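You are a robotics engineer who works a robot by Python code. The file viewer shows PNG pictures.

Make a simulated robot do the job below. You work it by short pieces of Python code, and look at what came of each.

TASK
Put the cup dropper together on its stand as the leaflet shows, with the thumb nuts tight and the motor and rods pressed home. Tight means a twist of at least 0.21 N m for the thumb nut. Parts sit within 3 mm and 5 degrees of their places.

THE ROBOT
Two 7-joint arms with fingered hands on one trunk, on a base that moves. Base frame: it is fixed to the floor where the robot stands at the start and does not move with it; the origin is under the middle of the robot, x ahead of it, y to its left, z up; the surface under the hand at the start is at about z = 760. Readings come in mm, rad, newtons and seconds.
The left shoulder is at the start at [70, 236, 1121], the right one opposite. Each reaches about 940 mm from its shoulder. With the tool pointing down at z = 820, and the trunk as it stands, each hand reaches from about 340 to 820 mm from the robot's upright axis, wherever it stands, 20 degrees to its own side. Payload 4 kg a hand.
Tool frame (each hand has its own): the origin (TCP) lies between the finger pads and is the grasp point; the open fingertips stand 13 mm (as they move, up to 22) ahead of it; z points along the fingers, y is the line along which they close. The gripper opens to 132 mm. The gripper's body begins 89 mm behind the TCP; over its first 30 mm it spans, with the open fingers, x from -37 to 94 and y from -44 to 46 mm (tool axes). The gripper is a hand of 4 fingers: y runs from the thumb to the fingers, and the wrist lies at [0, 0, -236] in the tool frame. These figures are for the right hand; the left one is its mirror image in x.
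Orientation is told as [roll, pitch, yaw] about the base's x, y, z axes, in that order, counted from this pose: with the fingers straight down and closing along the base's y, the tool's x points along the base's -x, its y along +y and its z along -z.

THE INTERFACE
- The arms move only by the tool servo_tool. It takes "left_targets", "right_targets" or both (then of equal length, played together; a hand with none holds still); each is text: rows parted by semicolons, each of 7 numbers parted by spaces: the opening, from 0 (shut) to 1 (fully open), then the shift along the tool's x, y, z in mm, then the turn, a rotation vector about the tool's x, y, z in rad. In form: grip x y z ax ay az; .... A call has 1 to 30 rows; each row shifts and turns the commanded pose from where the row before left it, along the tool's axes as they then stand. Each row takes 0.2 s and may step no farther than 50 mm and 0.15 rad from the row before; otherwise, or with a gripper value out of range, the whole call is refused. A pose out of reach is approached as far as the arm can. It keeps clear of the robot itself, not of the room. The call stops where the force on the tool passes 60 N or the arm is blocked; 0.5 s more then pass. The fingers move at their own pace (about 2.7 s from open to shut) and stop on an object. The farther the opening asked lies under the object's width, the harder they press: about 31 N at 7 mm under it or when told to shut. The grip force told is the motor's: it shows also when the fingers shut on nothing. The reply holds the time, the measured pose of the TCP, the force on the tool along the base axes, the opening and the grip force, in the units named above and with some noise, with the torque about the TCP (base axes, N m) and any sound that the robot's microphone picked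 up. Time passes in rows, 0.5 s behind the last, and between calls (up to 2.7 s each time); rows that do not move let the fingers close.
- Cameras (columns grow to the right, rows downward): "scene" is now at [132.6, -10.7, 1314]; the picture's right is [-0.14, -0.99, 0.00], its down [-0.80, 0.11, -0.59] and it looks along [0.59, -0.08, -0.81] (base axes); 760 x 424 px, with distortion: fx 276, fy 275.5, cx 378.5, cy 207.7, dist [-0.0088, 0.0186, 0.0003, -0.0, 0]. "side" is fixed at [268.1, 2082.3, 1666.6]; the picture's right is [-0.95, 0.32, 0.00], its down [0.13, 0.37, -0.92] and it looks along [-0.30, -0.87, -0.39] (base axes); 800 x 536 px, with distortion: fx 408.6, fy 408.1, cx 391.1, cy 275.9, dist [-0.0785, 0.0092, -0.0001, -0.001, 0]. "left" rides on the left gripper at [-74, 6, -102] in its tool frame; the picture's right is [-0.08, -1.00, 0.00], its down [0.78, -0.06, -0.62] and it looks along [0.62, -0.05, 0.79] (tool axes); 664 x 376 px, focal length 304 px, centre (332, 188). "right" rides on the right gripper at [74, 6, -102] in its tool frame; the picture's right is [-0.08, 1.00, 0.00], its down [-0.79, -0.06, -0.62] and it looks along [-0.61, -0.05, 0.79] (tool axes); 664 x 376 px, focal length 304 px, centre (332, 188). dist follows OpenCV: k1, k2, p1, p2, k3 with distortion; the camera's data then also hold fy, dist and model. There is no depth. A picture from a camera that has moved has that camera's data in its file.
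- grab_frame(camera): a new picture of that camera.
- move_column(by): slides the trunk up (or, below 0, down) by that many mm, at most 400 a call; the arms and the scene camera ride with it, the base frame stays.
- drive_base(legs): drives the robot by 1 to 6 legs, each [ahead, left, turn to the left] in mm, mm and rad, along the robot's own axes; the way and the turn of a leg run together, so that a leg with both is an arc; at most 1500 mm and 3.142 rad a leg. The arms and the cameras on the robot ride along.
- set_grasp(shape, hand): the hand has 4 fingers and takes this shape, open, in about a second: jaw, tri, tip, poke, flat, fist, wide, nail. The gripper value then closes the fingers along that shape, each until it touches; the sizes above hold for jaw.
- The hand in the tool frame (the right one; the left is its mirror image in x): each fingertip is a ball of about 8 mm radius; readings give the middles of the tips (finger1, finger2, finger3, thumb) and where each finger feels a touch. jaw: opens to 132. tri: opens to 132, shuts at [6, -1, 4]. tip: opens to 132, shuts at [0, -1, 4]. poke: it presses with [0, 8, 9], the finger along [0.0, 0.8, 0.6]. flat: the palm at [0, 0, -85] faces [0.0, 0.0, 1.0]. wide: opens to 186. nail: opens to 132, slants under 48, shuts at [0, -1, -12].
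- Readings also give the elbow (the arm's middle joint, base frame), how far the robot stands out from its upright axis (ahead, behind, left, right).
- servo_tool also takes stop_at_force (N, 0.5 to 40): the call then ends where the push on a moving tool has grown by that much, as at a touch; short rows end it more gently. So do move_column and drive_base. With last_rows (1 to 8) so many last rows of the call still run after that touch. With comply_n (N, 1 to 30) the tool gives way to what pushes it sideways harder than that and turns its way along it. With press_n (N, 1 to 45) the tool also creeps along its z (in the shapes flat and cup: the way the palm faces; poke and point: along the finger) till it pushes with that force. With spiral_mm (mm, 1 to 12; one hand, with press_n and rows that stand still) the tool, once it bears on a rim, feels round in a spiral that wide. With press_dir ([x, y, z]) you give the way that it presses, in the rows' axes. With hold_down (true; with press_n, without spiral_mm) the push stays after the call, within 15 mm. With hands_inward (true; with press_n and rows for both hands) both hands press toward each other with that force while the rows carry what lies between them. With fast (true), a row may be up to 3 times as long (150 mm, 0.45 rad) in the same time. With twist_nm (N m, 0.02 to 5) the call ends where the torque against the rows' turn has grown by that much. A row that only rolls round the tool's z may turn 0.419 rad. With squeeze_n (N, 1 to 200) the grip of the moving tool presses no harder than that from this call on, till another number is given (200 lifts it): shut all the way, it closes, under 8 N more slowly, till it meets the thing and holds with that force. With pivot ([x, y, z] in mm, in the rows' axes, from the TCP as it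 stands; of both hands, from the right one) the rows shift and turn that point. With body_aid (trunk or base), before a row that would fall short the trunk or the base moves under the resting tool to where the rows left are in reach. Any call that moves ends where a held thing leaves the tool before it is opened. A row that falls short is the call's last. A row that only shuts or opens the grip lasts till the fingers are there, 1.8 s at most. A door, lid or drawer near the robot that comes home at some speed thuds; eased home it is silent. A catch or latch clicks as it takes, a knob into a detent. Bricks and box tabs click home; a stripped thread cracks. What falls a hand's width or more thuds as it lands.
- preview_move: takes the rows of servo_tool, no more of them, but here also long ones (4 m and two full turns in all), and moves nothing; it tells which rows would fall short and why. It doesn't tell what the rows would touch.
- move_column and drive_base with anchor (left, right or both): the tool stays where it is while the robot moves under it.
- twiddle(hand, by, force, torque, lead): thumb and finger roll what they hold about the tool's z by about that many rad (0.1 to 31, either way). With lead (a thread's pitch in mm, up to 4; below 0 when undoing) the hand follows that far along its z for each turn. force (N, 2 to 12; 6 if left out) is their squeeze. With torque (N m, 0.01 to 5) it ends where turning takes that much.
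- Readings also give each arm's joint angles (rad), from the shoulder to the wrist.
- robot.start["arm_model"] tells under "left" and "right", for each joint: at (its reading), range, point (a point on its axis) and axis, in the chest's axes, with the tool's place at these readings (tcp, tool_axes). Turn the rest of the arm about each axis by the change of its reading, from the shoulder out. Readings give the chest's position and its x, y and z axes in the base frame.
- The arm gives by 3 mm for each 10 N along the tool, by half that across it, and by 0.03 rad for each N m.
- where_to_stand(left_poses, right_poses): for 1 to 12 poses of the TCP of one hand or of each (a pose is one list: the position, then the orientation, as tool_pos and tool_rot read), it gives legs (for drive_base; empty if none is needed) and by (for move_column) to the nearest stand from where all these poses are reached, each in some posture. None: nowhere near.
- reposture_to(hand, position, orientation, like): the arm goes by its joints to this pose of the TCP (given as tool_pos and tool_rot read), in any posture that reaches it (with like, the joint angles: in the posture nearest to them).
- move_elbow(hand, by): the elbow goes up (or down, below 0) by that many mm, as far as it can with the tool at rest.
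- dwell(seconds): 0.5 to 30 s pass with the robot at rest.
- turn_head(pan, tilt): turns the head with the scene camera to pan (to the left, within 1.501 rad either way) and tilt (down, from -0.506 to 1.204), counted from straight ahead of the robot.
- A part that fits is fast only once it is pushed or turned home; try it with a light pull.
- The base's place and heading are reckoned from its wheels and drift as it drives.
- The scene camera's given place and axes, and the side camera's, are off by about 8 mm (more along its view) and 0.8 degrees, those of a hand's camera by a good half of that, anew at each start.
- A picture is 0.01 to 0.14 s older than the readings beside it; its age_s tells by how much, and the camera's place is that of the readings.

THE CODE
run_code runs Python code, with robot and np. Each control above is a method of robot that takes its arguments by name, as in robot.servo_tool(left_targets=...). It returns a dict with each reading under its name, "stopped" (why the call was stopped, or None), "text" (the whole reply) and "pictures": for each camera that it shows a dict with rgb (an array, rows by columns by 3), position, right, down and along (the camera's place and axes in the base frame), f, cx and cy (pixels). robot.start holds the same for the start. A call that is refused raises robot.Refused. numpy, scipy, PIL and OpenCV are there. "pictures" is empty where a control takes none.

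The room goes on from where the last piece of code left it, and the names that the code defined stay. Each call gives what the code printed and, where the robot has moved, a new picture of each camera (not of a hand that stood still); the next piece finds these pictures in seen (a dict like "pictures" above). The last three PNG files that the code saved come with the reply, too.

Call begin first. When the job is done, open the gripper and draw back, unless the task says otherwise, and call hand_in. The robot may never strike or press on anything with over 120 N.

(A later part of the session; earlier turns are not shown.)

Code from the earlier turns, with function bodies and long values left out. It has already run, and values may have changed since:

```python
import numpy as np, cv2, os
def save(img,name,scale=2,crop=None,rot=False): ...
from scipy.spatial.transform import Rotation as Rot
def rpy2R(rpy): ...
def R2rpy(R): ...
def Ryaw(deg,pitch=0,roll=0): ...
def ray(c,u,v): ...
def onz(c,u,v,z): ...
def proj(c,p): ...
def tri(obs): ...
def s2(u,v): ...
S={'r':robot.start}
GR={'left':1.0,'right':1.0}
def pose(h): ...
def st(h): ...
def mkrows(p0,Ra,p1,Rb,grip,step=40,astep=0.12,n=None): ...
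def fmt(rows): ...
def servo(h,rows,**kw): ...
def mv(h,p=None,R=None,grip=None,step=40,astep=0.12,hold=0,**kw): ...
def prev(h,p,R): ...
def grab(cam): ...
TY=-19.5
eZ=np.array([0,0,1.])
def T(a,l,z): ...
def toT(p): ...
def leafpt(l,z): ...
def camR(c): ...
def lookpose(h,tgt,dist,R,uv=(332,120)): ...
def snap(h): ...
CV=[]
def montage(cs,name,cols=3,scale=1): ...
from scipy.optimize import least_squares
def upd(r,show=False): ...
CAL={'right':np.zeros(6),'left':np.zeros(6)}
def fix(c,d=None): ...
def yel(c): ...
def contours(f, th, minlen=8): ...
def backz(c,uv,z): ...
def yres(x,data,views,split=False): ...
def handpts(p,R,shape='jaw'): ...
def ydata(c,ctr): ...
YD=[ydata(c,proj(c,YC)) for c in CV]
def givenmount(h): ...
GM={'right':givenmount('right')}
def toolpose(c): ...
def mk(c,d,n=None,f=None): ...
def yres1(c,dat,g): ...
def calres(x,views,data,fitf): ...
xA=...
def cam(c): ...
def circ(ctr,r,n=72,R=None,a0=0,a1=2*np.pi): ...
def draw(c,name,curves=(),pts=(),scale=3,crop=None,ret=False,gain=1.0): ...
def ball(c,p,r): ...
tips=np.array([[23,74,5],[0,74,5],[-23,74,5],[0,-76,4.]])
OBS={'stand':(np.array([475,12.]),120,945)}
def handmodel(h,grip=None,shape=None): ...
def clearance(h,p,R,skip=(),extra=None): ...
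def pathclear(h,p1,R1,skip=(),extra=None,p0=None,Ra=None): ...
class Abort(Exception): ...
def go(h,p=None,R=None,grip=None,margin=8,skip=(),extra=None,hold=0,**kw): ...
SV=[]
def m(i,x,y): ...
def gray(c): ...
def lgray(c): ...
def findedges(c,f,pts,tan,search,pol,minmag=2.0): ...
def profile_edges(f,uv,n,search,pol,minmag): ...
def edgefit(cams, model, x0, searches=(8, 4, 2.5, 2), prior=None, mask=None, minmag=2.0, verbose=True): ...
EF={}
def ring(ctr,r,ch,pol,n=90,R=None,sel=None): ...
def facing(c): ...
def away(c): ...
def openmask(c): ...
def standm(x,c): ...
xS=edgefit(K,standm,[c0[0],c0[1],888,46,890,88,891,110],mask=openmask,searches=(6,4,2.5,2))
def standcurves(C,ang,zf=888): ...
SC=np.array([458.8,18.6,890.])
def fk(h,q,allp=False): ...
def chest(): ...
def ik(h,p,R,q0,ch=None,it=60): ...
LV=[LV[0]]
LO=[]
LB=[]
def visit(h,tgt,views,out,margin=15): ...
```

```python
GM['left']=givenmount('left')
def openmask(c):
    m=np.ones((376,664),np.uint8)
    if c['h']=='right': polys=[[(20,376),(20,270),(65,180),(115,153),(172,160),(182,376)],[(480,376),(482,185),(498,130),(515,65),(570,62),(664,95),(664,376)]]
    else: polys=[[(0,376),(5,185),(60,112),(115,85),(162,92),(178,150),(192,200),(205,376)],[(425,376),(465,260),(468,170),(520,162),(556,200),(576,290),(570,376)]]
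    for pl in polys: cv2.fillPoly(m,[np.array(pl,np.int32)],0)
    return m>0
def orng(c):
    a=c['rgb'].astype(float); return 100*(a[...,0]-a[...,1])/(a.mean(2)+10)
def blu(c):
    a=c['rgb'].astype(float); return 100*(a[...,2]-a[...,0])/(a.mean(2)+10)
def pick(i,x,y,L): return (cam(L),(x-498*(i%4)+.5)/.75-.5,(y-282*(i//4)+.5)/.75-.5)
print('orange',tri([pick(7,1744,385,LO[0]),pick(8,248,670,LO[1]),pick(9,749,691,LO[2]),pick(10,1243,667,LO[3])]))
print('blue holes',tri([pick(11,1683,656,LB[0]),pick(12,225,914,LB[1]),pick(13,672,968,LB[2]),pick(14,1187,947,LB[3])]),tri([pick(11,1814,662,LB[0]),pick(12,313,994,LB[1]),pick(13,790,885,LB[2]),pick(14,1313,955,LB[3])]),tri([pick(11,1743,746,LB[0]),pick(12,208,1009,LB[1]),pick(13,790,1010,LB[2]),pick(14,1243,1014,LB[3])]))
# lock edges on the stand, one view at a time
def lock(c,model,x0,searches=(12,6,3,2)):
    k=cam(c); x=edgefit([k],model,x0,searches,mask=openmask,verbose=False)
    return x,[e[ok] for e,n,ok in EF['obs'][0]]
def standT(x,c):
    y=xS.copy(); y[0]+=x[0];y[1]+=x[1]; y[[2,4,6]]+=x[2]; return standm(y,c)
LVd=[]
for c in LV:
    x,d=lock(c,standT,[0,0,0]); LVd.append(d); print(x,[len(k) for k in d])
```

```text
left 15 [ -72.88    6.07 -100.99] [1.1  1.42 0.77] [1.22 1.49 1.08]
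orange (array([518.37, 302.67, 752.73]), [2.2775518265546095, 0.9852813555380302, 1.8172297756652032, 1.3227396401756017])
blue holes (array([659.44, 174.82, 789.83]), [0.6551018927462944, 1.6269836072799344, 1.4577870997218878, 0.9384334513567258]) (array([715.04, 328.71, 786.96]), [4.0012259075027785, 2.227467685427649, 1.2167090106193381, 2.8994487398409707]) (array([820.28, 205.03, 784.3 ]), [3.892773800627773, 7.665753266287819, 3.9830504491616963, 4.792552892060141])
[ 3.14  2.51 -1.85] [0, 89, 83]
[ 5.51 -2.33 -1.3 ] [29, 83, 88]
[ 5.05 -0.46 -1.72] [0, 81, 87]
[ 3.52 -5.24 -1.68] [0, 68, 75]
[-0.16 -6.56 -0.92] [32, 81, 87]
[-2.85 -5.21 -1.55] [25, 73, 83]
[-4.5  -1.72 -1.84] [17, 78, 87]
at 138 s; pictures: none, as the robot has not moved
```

```python
def mkw(c,d,n=None,w=0.5):
    t,M=GM[c['h']]; R2=camR(c)@M.T
    R=Rot.from_matrix(np.array([c['tR'],R2])).mean(weights=[1-w+1e-9,w+1e-9]).as_matrix()
    p=(1-w)*c['tp']+w*(np.array(c['position'])-R2@t)
    if n is not None: p=p+n[:3]; R=Rot.from_rotvec(n[3:6]).as_matrix()@R
    o=dict(c); o['position']=p+R@(t+M@d[:3]); o['right'],o['down'],o['along']=(R@M@Rot.from_rotvec(d[3:6]).as_matrix()).T
    o['p'],o['R']=p,R
    return o
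def circres(k,e,C,z,r):
    if len(e)==0: return np.zeros(0)
    return np.linalg.norm(backz(k,e,z)[:,:2]-C,axis=1)-r
SVd=[lock(c,standT,[0,0,0])[1] for c in SV]
def jres(x,w,ns):
    out=[]; g=x[12:20]; j=20
    for c,d in list(zip(LV,LVd))+list(zip(SV,SVd)):
        n=x[j:j+6]; j+=6; k=mkw(c,x[:6] if c['h']=='left' else x[6:12],n,w)
        e=np.concatenate([circres(k,d[1],g[:2],g[4],g[5]),circres(k,d[2],g[:2],g[6],g[7])]); e=np.tanh(e/0.6)*0.6
        out+=[e/0.7,n[:3]/ns,n[3:]/0.001]
    for c,dat in zip(CV,YD):
        n=x[j:j+6]; j+=6
        out+=[yres1(mkw(c,x[6:12],n,w),dat,x[-8:])[::2]/0.65,n[:3]/ns,n[3:]/0.001]
    out.append(x[3:6]/0.01); out.append(x[:3]/8); out.append((g[2:4]-xS[2:4]))
    return np.concatenate(out)
res={}
for w in (0,0.5,1):
    x0=np.concatenate([np.zeros(6),CAL['right'],xS,np.zeros(6*(len(LV)+len(SV)+len(CV))),xA[6:14]]); x0[:3]=[0,5,0]
    # start the left from a linear guess
    def f0(d): return np.concatenate([circres(mkw(c,d,None,w),dd[1],xS[:2],xS[4],xS[5]) for c,dd in zip(LV,LVd)]+[d[3:]/0.003])
    x0[:6]=least_squares(f0,np.zeros(6),x_scale='jac').x
    s=least_squares(jres,x0,args=(w,0.5),x_scale='jac',max_nfev=12); res[w]=s.x
    sd=np.sqrt(np.diag(np.linalg.inv(s.jac.T@s.jac)))
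    N=s.x[20:-8].reshape(-1,6)
    print(w,'cost',round(s.cost,1),'L',s.x[:3],np.degrees(s.x[3:6]),'sd',sd[:3],np.degrees(sd[3:6]),'\n R',s.x[6:9],np.degrees(s.x[9:12]),'\n stand',s.x[12:20],'yellow',s.x[-8:]); print(' noise',N[:7,:3].std(0),N[7:,:3].std(0))
```

```text
0 cost 576.0 L [ 3.3  -4.06 -1.18] [-0.08 -0.05  0.12] sd [0.86 0.74 0.84] [0.13 0.2  0.44] 
 R [ 0.98 -1.42 14.97] [-0.23 -0.    0.03] 
 stand [458.85  18.1  887.93  46.12 894.37  85.63 892.12 108.03] yellow [ 408.35 -309.86  766.67    5.21   65.22   45.63   52.79    0.45]
 noise [0.2  0.43 0.33] [0.56 0.43 0.51]
0.5 cost 568.1 L [ 2.93 -3.67 -2.04] [-0.08  0.02 -0.1 ] sd [0.86 0.74 0.84] [0.13 0.2  0.44] 
 R [ 1.16 -0.96 13.93] [-0.2  -0.08  0.11] 
 stand [459.07  17.94 887.93  46.12 895.21  85.68 892.96 108.09] yellow [ 408.1  -309.96  767.31    5.21   65.34   45.71   52.89    0.45]
 noise [0.33 0.45 0.26] [0.48 0.34 0.4 ]
1 cost 598.2 L [ 2.56 -3.27 -2.9 ] [-0.07  0.09 -0.33] sd [0.86 0.73 0.84] [0.13 0.2  0.44] 
 R [ 1.33 -0.51 12.88] [-0.17 -0.16  0.2 ] 
 stand [459.28  17.77 887.93  46.12 896.04  85.73 893.79 108.16] yellow [ 407.85 -310.06  767.95    5.2    65.46   45.79   52.99    0.45]
 noise [0.53 0.67 0.31] [0.6  0.55 0.45]
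at 138 s; pictures: none, as the robot has not moved
```

```python
CAL['left']=res[0.5][:6].copy(); CAL['right']=res[0.5][6:12].copy(); xS=res[0.5][12:20].copy()
KO=[cam(c) for c in LO]; KB=[cam(c) for c in LB]
def orm(x,c):
    C=np.array([x[0],x[1],0])
    return [ring(C+x[2]*eZ,x[3],orng,-1,sel=away(c))]
xO=edgefit(KO,orm,[512,300,785,85],mask=openmask,searches=(14,8,4,2)); print(xO)
def blm(x,c):
    C=np.array([x[0],x[1],0])
    return [ring(C+x[2]*eZ,x[3],blu,-1,sel=away(c)),ring(C+x[2]*eZ,x[4],blu,1,sel=facing(c))]
xBl=edgefit(KB,blm,[722,233,790,109,46],mask=openmask,searches=(14,8,4,2)); print(xBl)
k=KO[1]
draw(k,'a.png',[circ([xO[0],xO[1],xO[2]],xO[3]),circ([xO[0],xO[1],xO[2]-12],xO[3])],scale=4,crop=(170,10,500,270),gain=1.4)
k=KB[3]
draw(k,'b.png',[circ(xBl[:3],xBl[3]),circ(xBl[:3]-12*eZ,xBl[3]),circ(xBl[:3],xBl[4])],scale=5,crop=(200,50,480,260),gain=1.5)
k=KO[2]
draw(k,'c.png',[circ([xO[0],xO[1],xO[2]],xO[3])]+[(ball(k,k['p']+k['R']@t,8),1) for t in tips*[-1,1,1]],scale=2.5,gain=1.5)
```

```text
n/med [(90, 0.67), (68, 0.43), (90, 0.11), (90, 0.23)]
[517.7  304.7  780.05  84.33]
  n/med [(102, 0.35), (100, 0.41), (116, 0.2), (95, 0.52)]
[733.15 238.53 780.96 108.04  45.86]
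at 138 s; pictures: a.png, b.png, c.png
```

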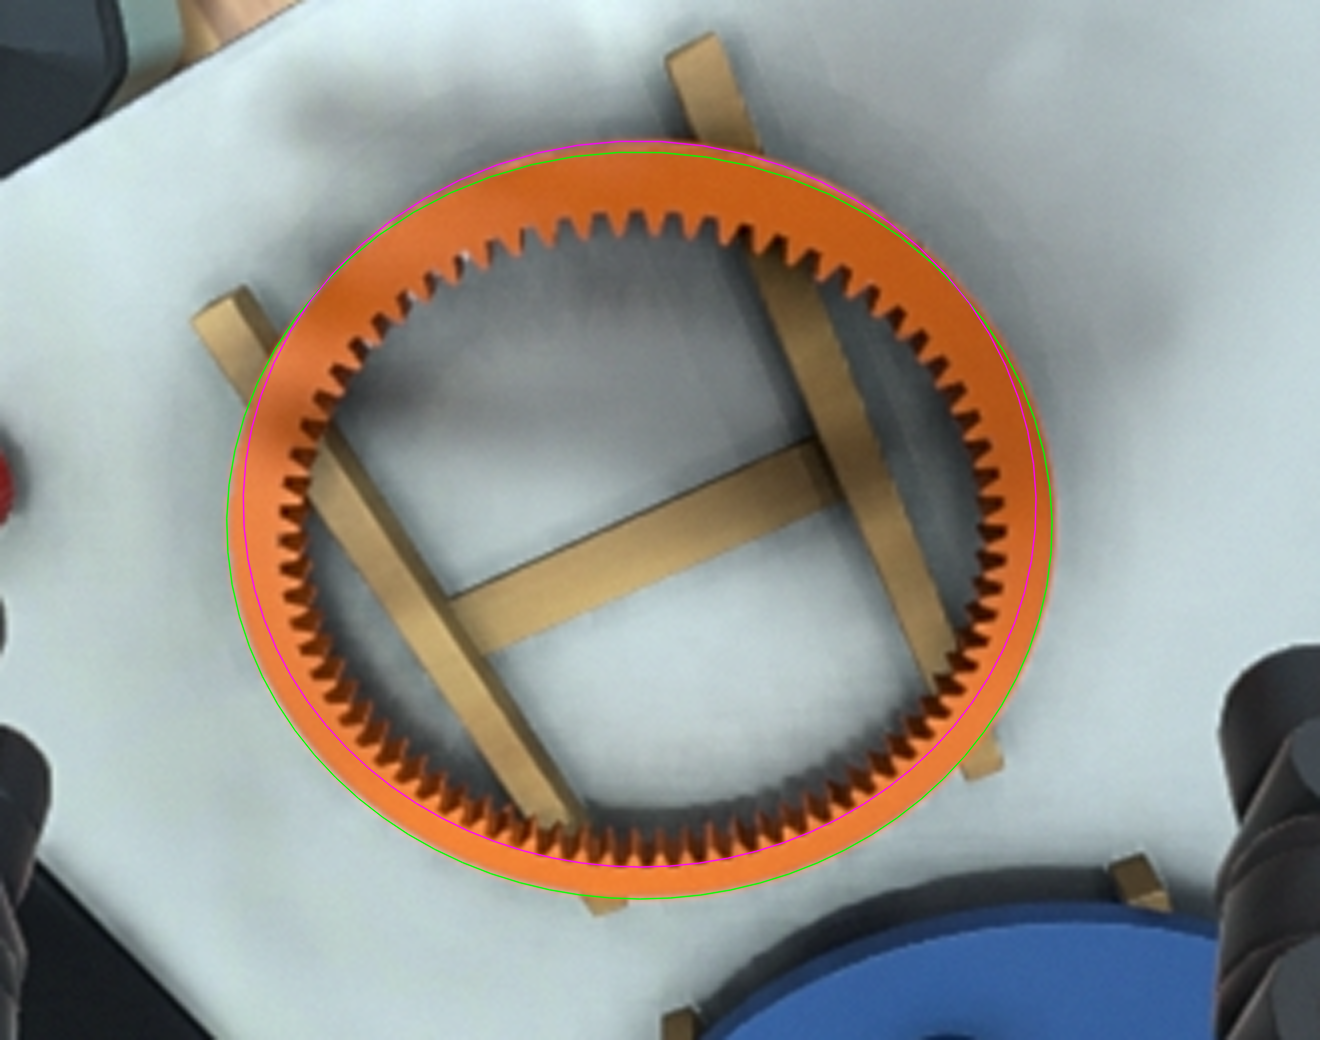

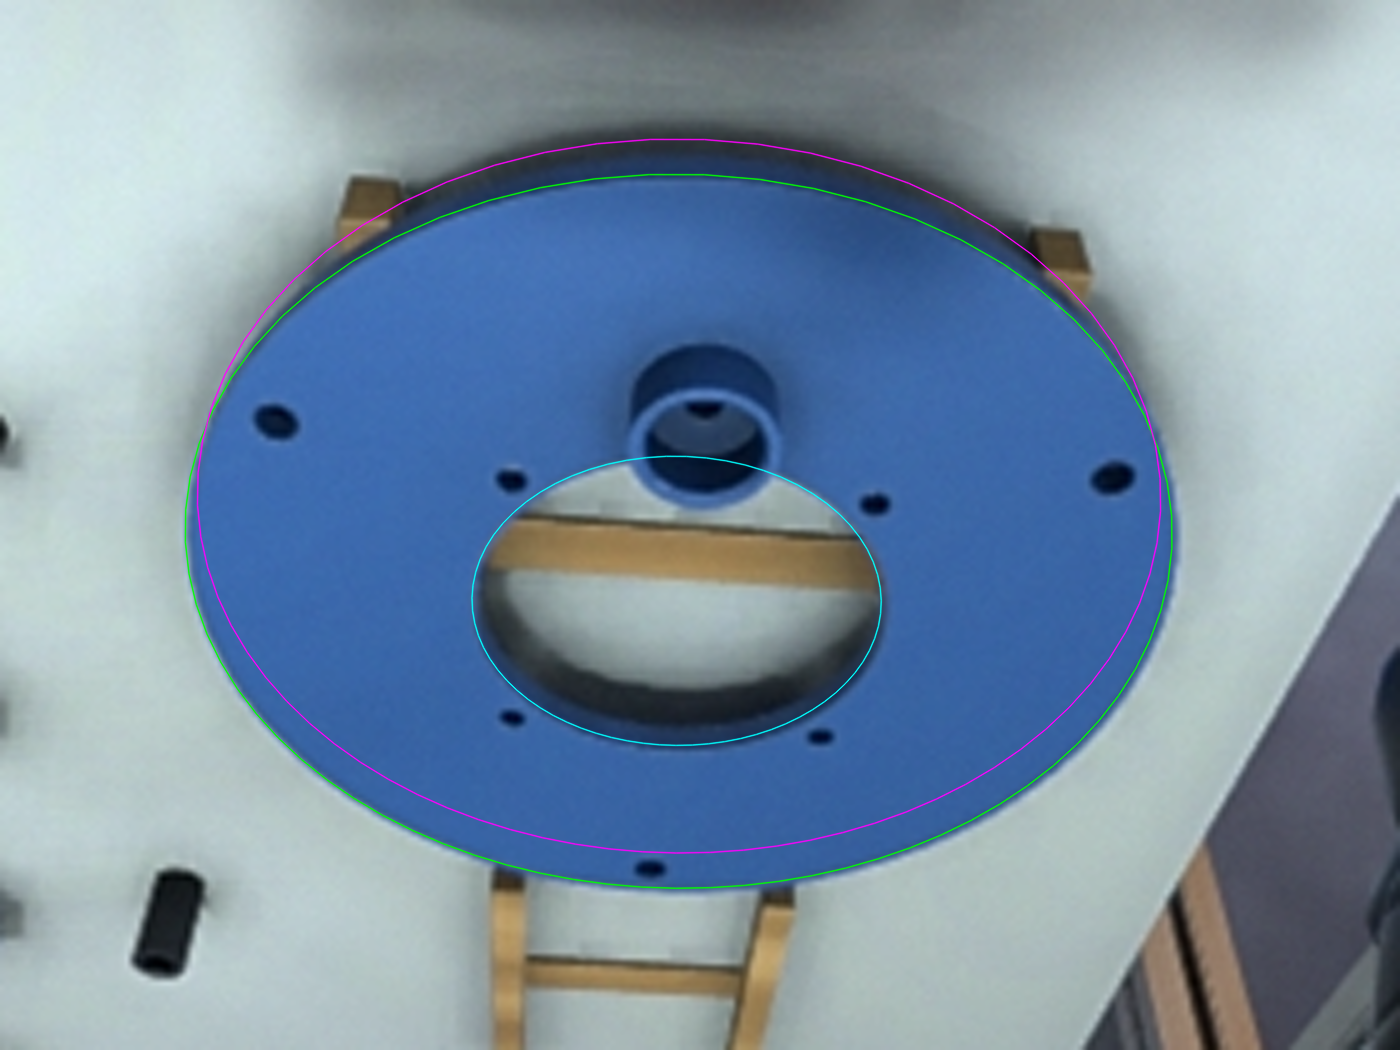

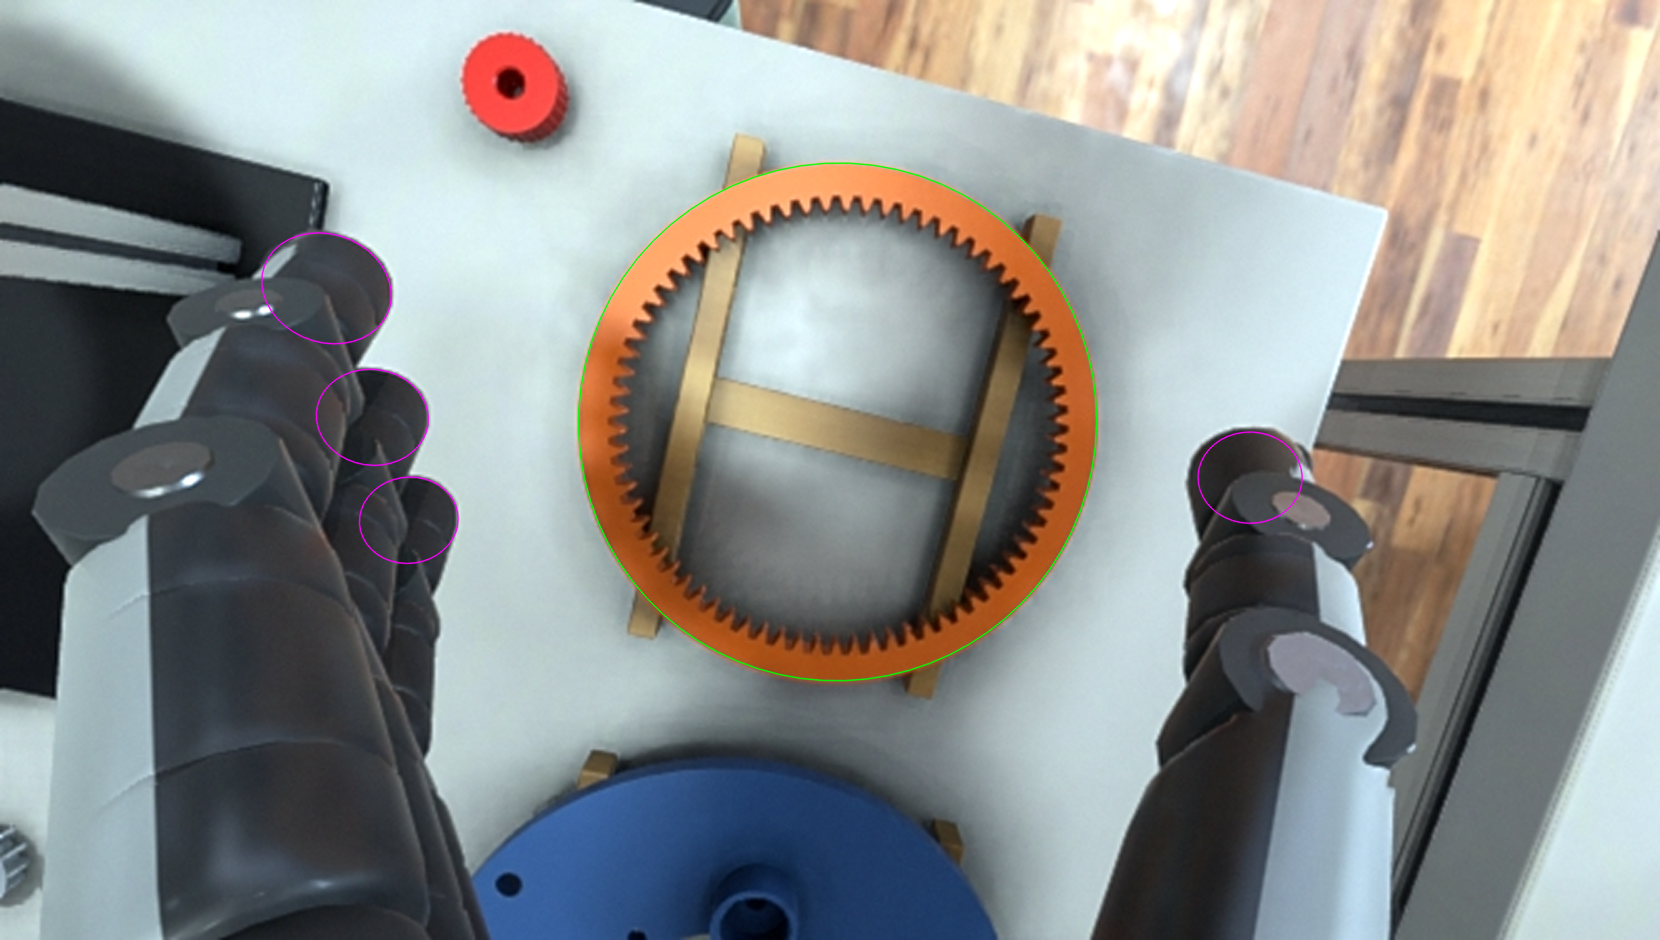

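```python
OBS['blue']=(xBl[:2].copy(),112,800); OBS['orange']=(xO[:2].copy(),100,783)
OC=np.array([xO[0],xO[1],778.])
go('left',[520,290,960],Ryaw(170))
L2=[]
visit('left',OC,[(150,20,0,250,(332,190)),(100,25,0,230,(332,190))],L2)
go('left',[480,290,1010],Ryaw(100))
visit('left',SC,[(80,25,0,260,(332,180))],L2)
for c,n in zip(L2,'abc'):
    k=cam(c)
    if n!='c': draw(k,n+'.png',[circ([xO[0],xO[1],xO[2]],xO[3]),circ([xO[0],xO[1],xO[2]-10],xO[3])],scale=4,crop=(170,80,500,290),gain=1.4)
    else: draw(k,n+'.png',[],scale=4.5,crop=(160,60,500,290),gain=1.2)
```

```text
80 25 clearance (7.7, 'stand')
at 147 s; pictures: scene, left, side, a.png, b.png
```

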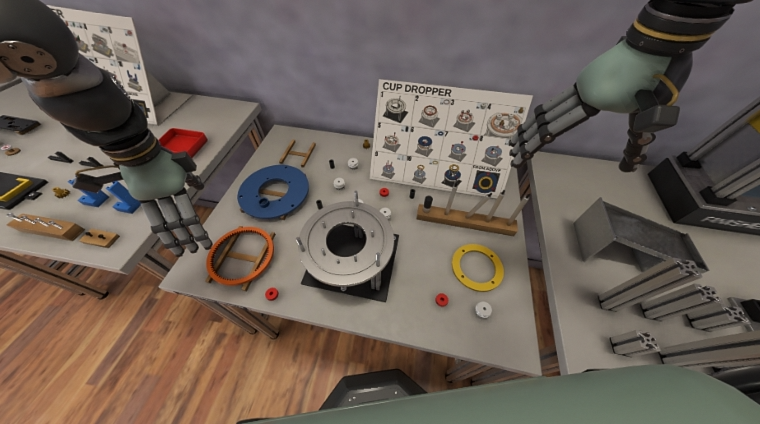

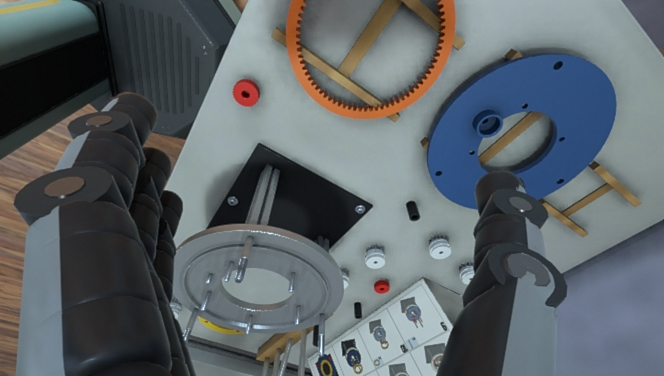

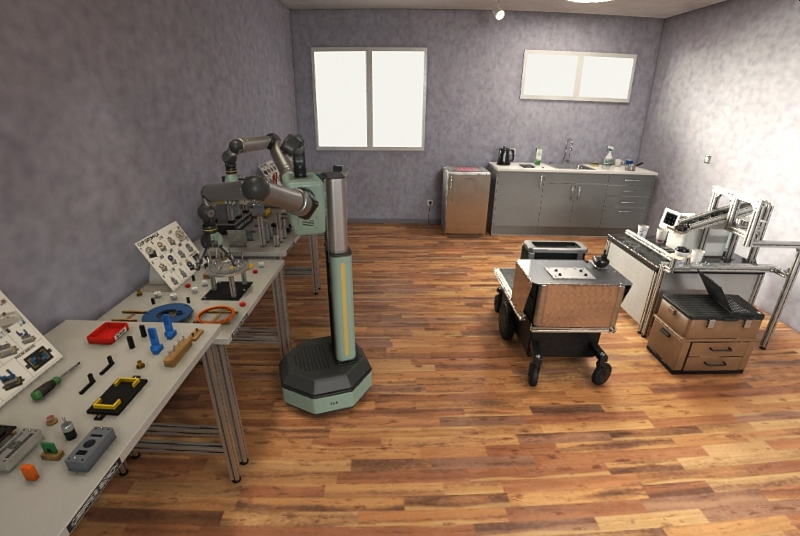

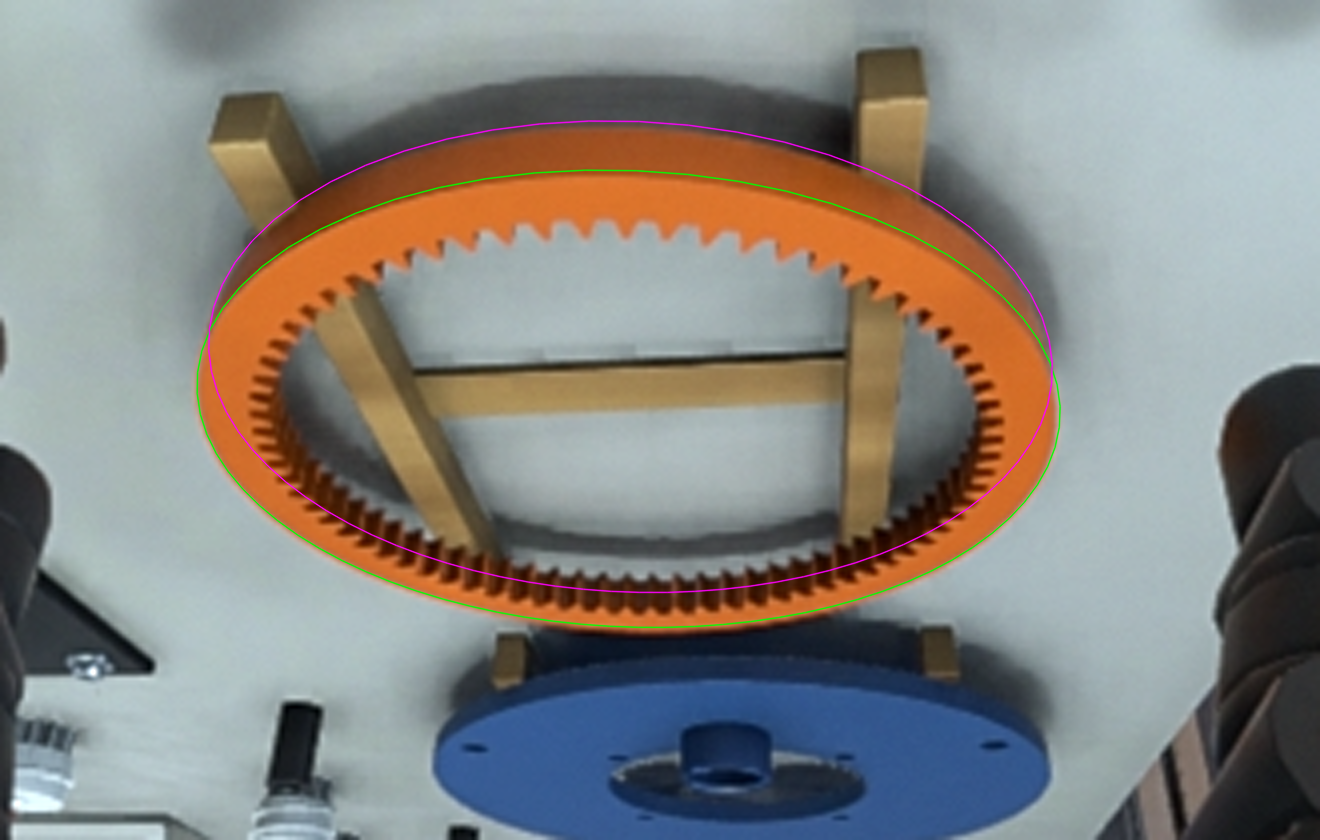

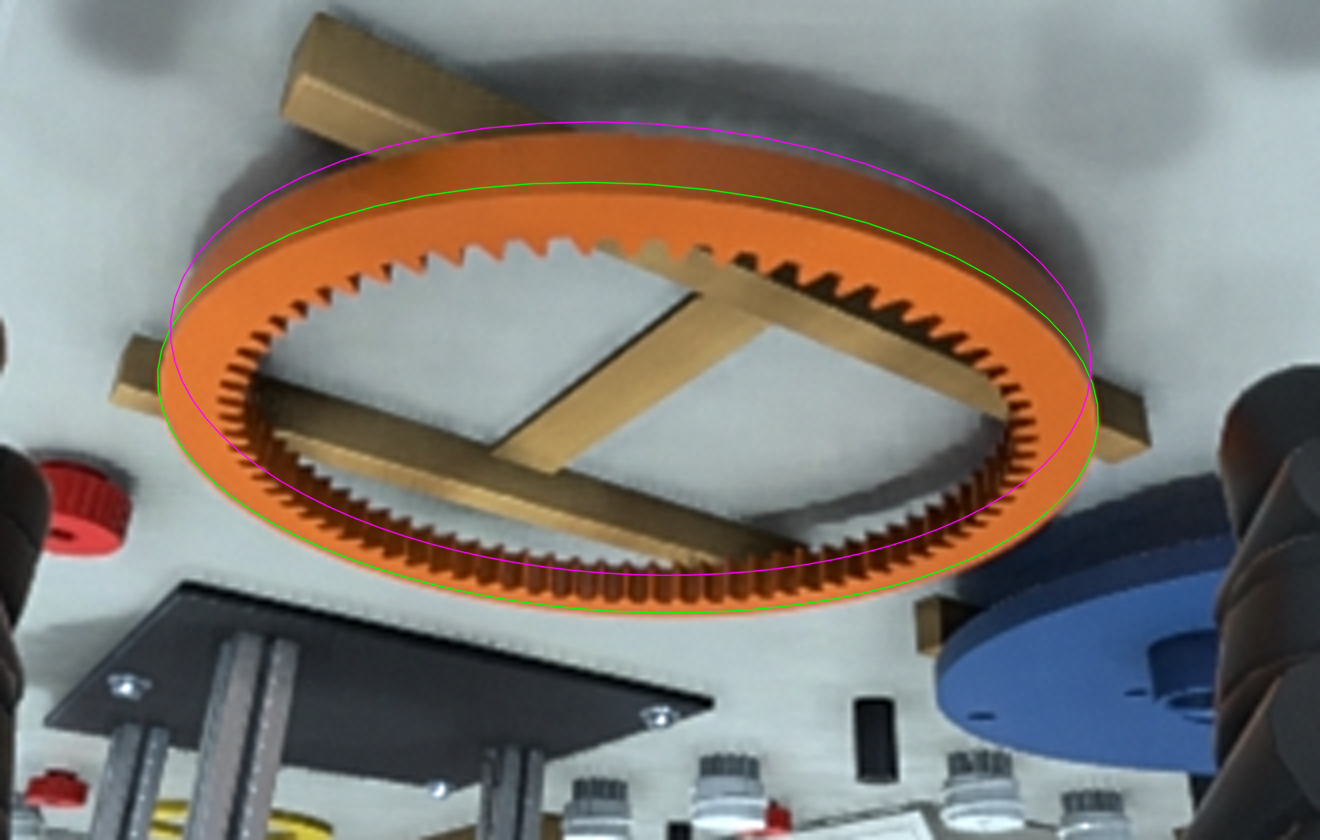

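```python
KO=[cam(c) for c in LO+L2]
xO=edgefit(KO,orm,xO,mask=openmask,searches=(4,3,2)); print(xO)
L3=[]
visit('left',SC,[(80,15,0,260,(332,180))],L3)
k=cam(L3[0]); C=np.array([xS[0],xS[1],0])
draw(k,'a.png',[],scale=4.5,crop=(170,70,490,290),gain=1.3)
draw(k,'b.png',[circ(C+892*eZ,108),circ(C+892*eZ,85),circ(C+896*eZ,85),circ(C+892*eZ,46)]+standcurves(C,np.radians(TY),892),scale=4.5,crop=(170,70,490,290),gain=1.3)
go('left',[510,300,960],Ryaw(150))
upd(robot.set_grasp(shape='wide',hand='left')); print(S['r']['left_fingertips'],S['r']['left_gripper_width'])
for g in (0.95,0.9,0.85,1.0):
    servo('left',[[g,0,0,0,0,0,0]]*2); print(g,S['r']['left_fingertips'],S['r']['left_gripper_width'])
```

```text
n/med [(90, 0.49), (68, 0.56), (90, 0.12), (90, 0.26), (46, 0.28), (50, 0.24)]
[517.6  304.65 780.76  84.08]
[[-22.6, 101.2, -11.6], [0.2, 101.2, -12.6], [23.1, 100.5, -11.8], [-0.1, -101.3, -15.1]] 184.3
0.95 [[-22.6, 96.5, -8.9], [-0.3, 95.5, -9.2], [22.9, 96.2, -9.6], [0.5, -95.6, -12.0]] 176.4
0.9 [[-22.4, 92.0, -6.3], [-0.1, 91.7, -6.1], [22.2, 92.2, -6.0], [0.3, -93.3, -8.5]] 168.4
0.85 [[-22.8, 81.4, -0.1], [0.1, 81.4, -0.2], [23.0, 80.7, -0.6], [-0.6, -73.4, 2.9]] 153.0
1.0 [[-23.5, 101.6, -11.5], [0.2, 101.7, -13.0], [23.2, 102.8, -12.7], [0.7, -101.7, -16.2]] 183.6
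at 158 s; pictures: scene, left, side, a.png, b.png
```

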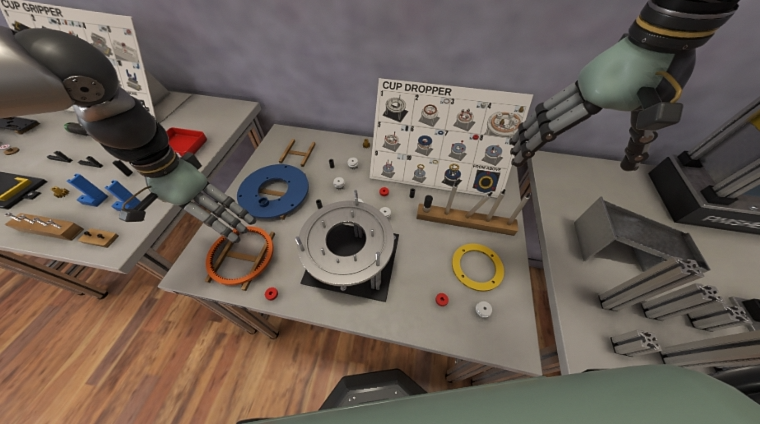

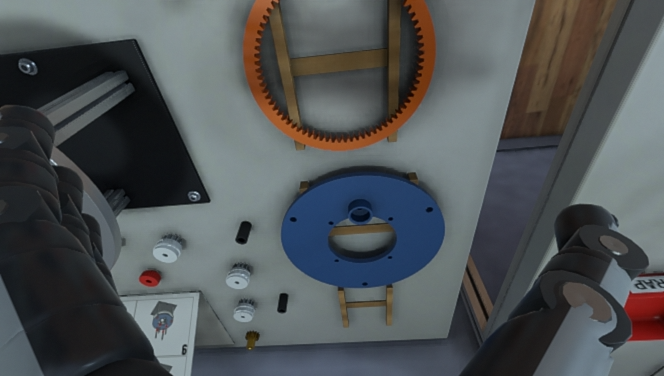

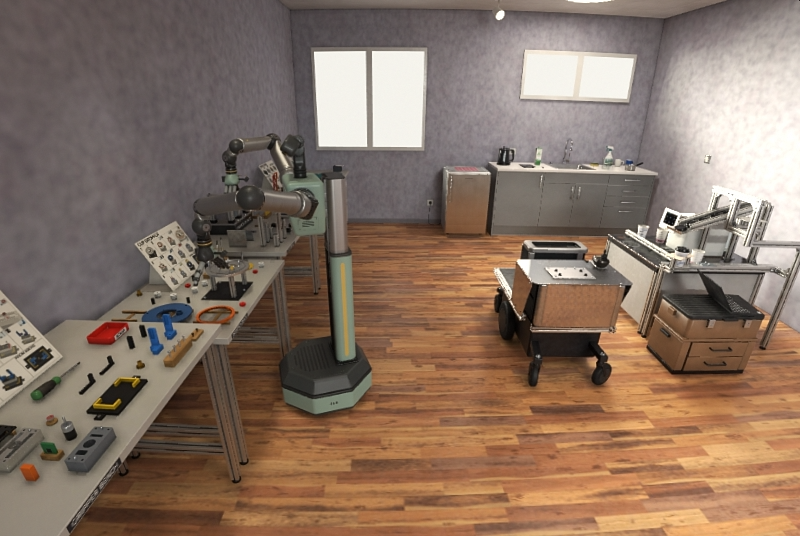

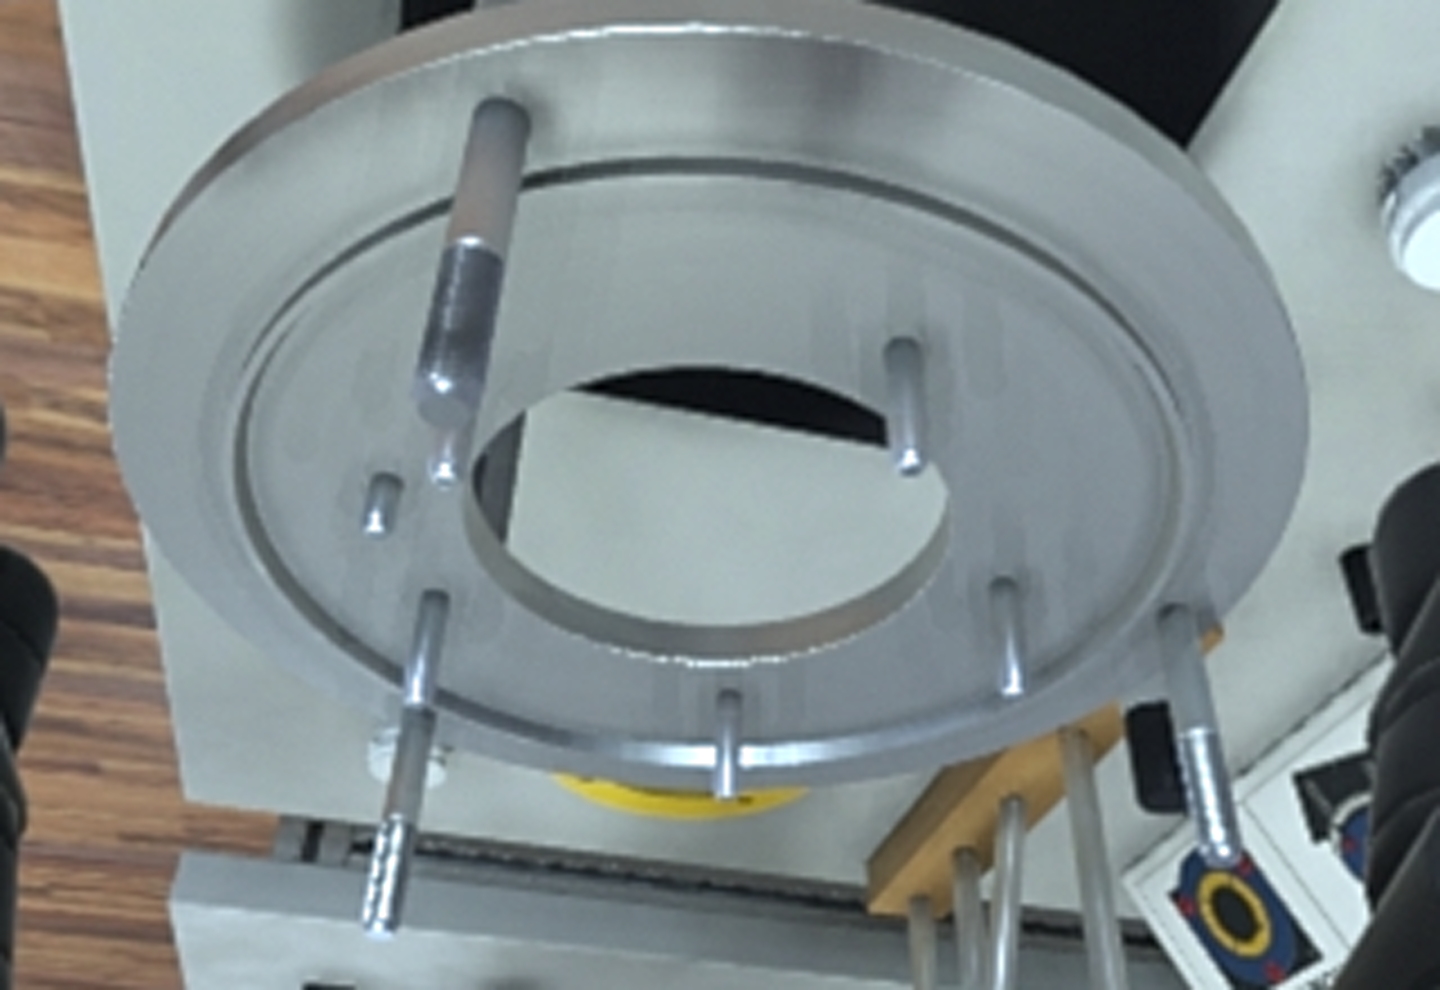

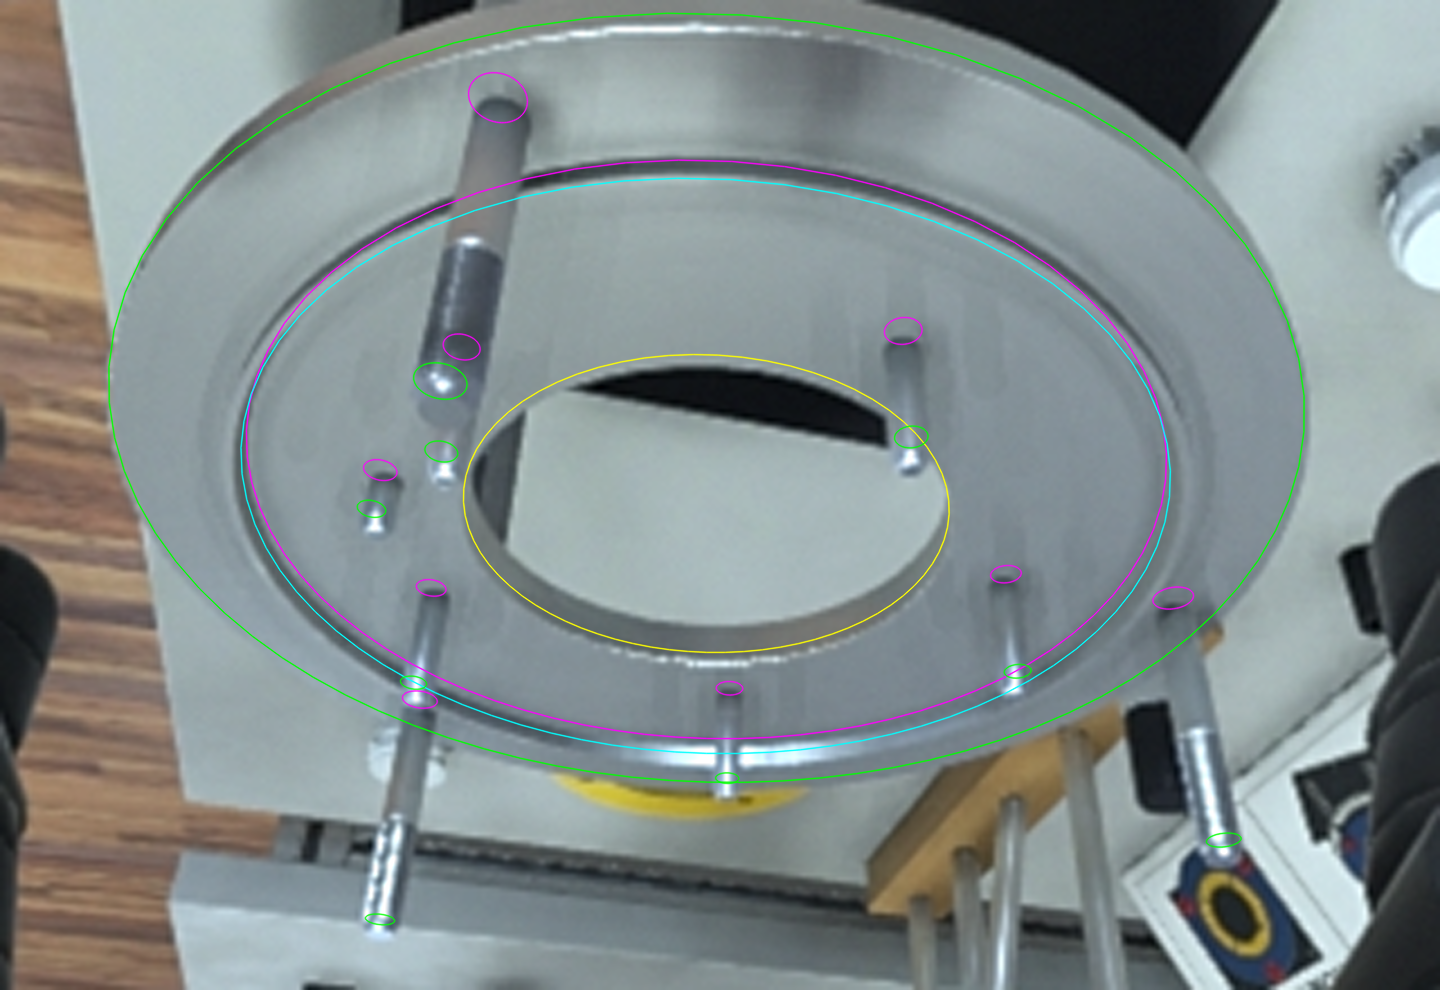

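```python
k=KO[4]
a=backz(k,np.array([[170+893/4,80+120/4],[170+866/4,80+520/4]]),771); print(a, np.degrees(np.arctan2(*(a[1]-a[0])[[1,0]])))
def rel(h,d=(0,0,0),rv=(0,0,0),grip=None,n=None,step=40,hold=0,**kw):
    # shift d and turn rv are in base axes
    p,R=pose(h); g=GR[h] if grip is None else grip
    rows=mkrows(p,R,p+np.array(d,float),Rot.from_rotvec(rv).as_matrix()@R,g,step,0.12,n)+[[g,0,0,0,0,0,0]]*hold
    return servo(h,rows,**kw)
def mvk(k,p,R=None,grip=None,step=40,hold=0,n=None,**kw):
    h=k['h']; g=GR[h] if grip is None else grip
    rows=mkrows(k['p'],k['R'],p,k['R'] if R is None else R,g,step,0.12,n)+[[g,0,0,0,0,0,0]]*hold
    return servo(h,rows,**kw)
def look(h): return cam(snap(h))
OC=np.array([xO[0],xO[1],0])
go('left',OC+830*eZ,Ryaw(150),hold=2); k=look('left'); 
mvk(k,OC+790*eZ,Ryaw(150),hold=2); k=look('left'); st('left'); print(k['p'])
draw(k,'a.png',[circ(xO[:3],xO[3])],scale=2,gain=1.3)
```

```text
[[458.24 378.86 771.  ]
 [577.46 336.96 771.  ]] -19.36251873639336
left t 162.1 pos [518.3, 304.0, 788.5] rot [  0.2   0.2 150.2] F [0.6, 0.1, -0.1] M [-0.02, 0.01, -0.03] w 184.0 gf 0.0
[518.75 304.03 788.06]
at 162 s; pictures: scene, left, side, a.png
```

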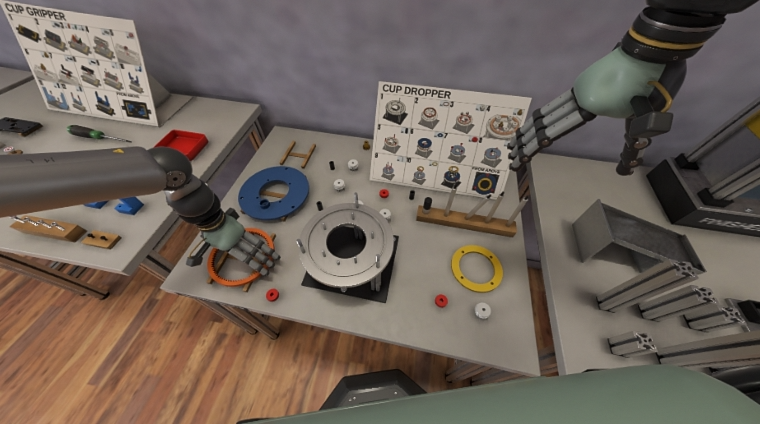

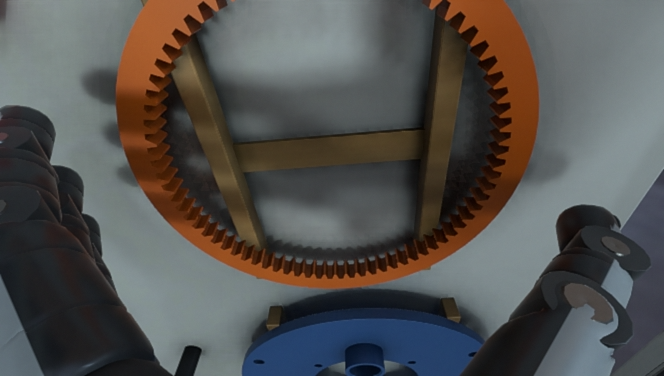

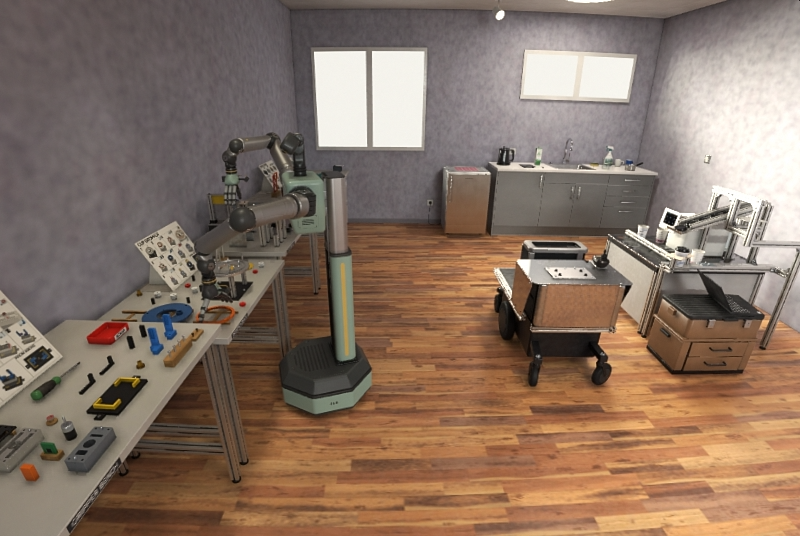

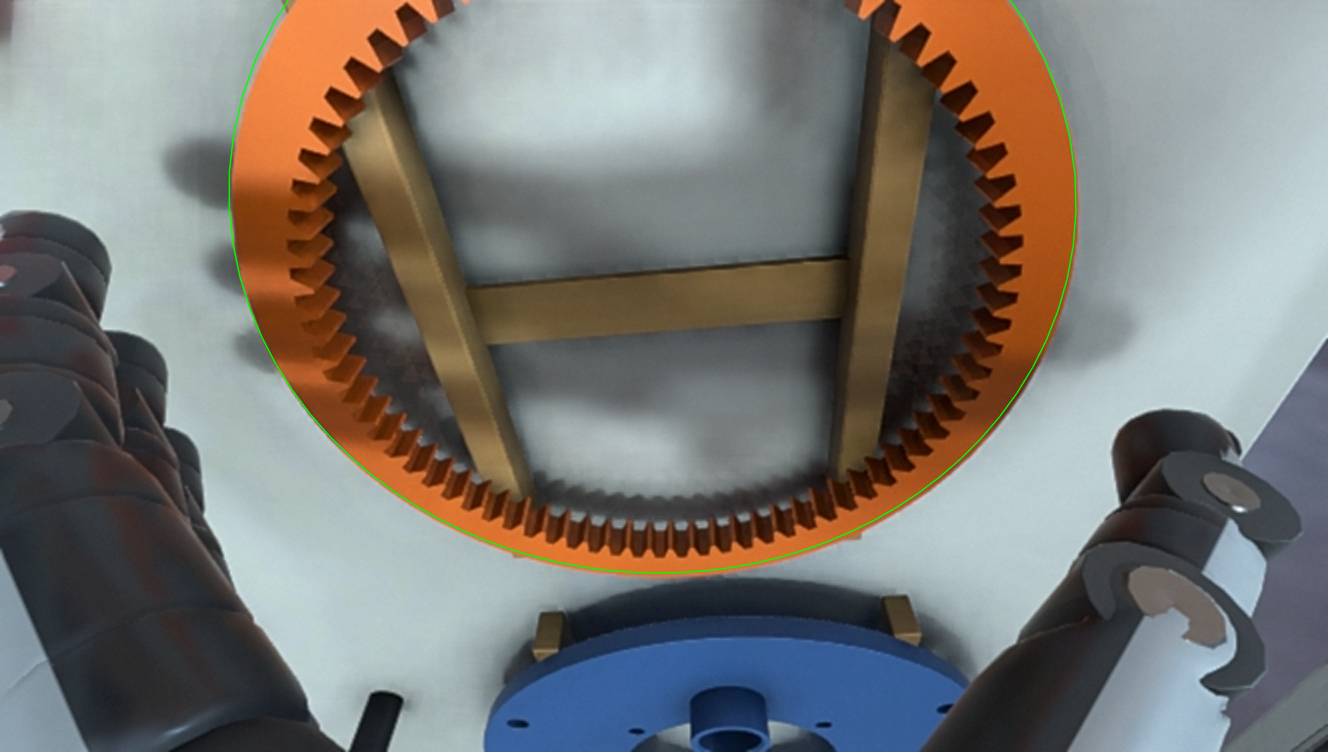

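```python
def orT(x,c): return [ring(np.array([x[0],x[1],x[2]]),84.1,orng,-1,sel=away(c))]
x=edgefit([k],orT,xO[:3],searches=(4,3,2)); print(x)
mvk(k,np.array([x[0],x[1],775.]),Ryaw(160),hold=1); st('left')
r=rel('left',(0,0,-26),n=13,stop_at_force=2); st('left'); print(r['text'])
```

```text
n/med [(70, 0.12)]
[518.67 304.64 781.23]
left t 163.0 pos [517.4, 305.2, 776.2] rot [ -0.2  -0.2 160.2] F [-0.5, -1.0, 0.2] M [-0.02, 0.02, -0.02] w 184.0 gf 0.1
STOPPED: stopped in row 13 (left hand): the force on the tool changed by as much as was asked; the commanded pose now lies on the row's line, as far along as the tool got
left t 166.1 pos [519.0, 303.9, 754.7] rot [ -0.1  -0.3 160.1] F [-0.1, -0.5, 0.3] M [0.03, 0.02, 0.02] w 185.4 gf 0.1
t: 166.1
left_tool_pos: [519.0, 303.9, 754.7]
left_tool_rot: [-0.001, -0.005, 2.794]
left_wrist_force: [-0.1, -0.5, 0.3]
left_moment: [0.03, 0.02, 0.02]
left_gripper_width: 185.4
left_finger_force: 0.1
left_shape: wide
left_fingertips: [[-22.9, 103.2, -15.0], [-0.3, 102.9, -13.7], [23.2, 102.8, -12.7], [0.7, -101.7, -16.2]]
left_joint angles: [1.539, 0.778, -2.108, 1.595, -1.014, -0.037, 0.468]
left_elbow: [335.5, 460.8, 1222.7]
right_tool_pos: [394.3, -329.1, 1161.1]
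right_tool_rot: [-0.002, -0.003, -0.338]
right_wrist_force: [-1.2, 0.3, 0.2]
right_moment: [0.0, -0.04, 0.01]
right_gripper_width: 131.7
right_finger_force: 0.1
right_shape: jaw
right_fingertips: [[23.0, 73.9, 5.1], [0.4, 73.7, 4.2], [-23.7, 74.1, 4.8], [0.3, -75.2, 3.9]]
right_joint angles: [2.896, 0.911, -2.457, 2.166, -1.454, 0.712, 1.29]
right_elbow: [151.5, -498.9, 1461.3]
left joints allow a turn about the tool's z of: [3.665, -2.618]
trunk travel left (down, up): [-725.0, 215.0]
robot x, y, heading: [-5.6, 0.3, 0.001]
stands out: [579.0, 288.0, 543.0, 581.0]
chest position: [3.7, 0.1, 1244.5]
chest axes: [[1.0, 0.0, -0.0031], [0.0, 1.0, 0.0001], [0.0031, -0.0001, 1.0]]
head pan, tilt: [-0.141, 0.935]
stopped in row 13 (left hand): the force on the tool changed by as much as was asked; the commanded pose now lies on the row's line, as far along as the tool got
at 166 s; pictures: scene, left, side
```

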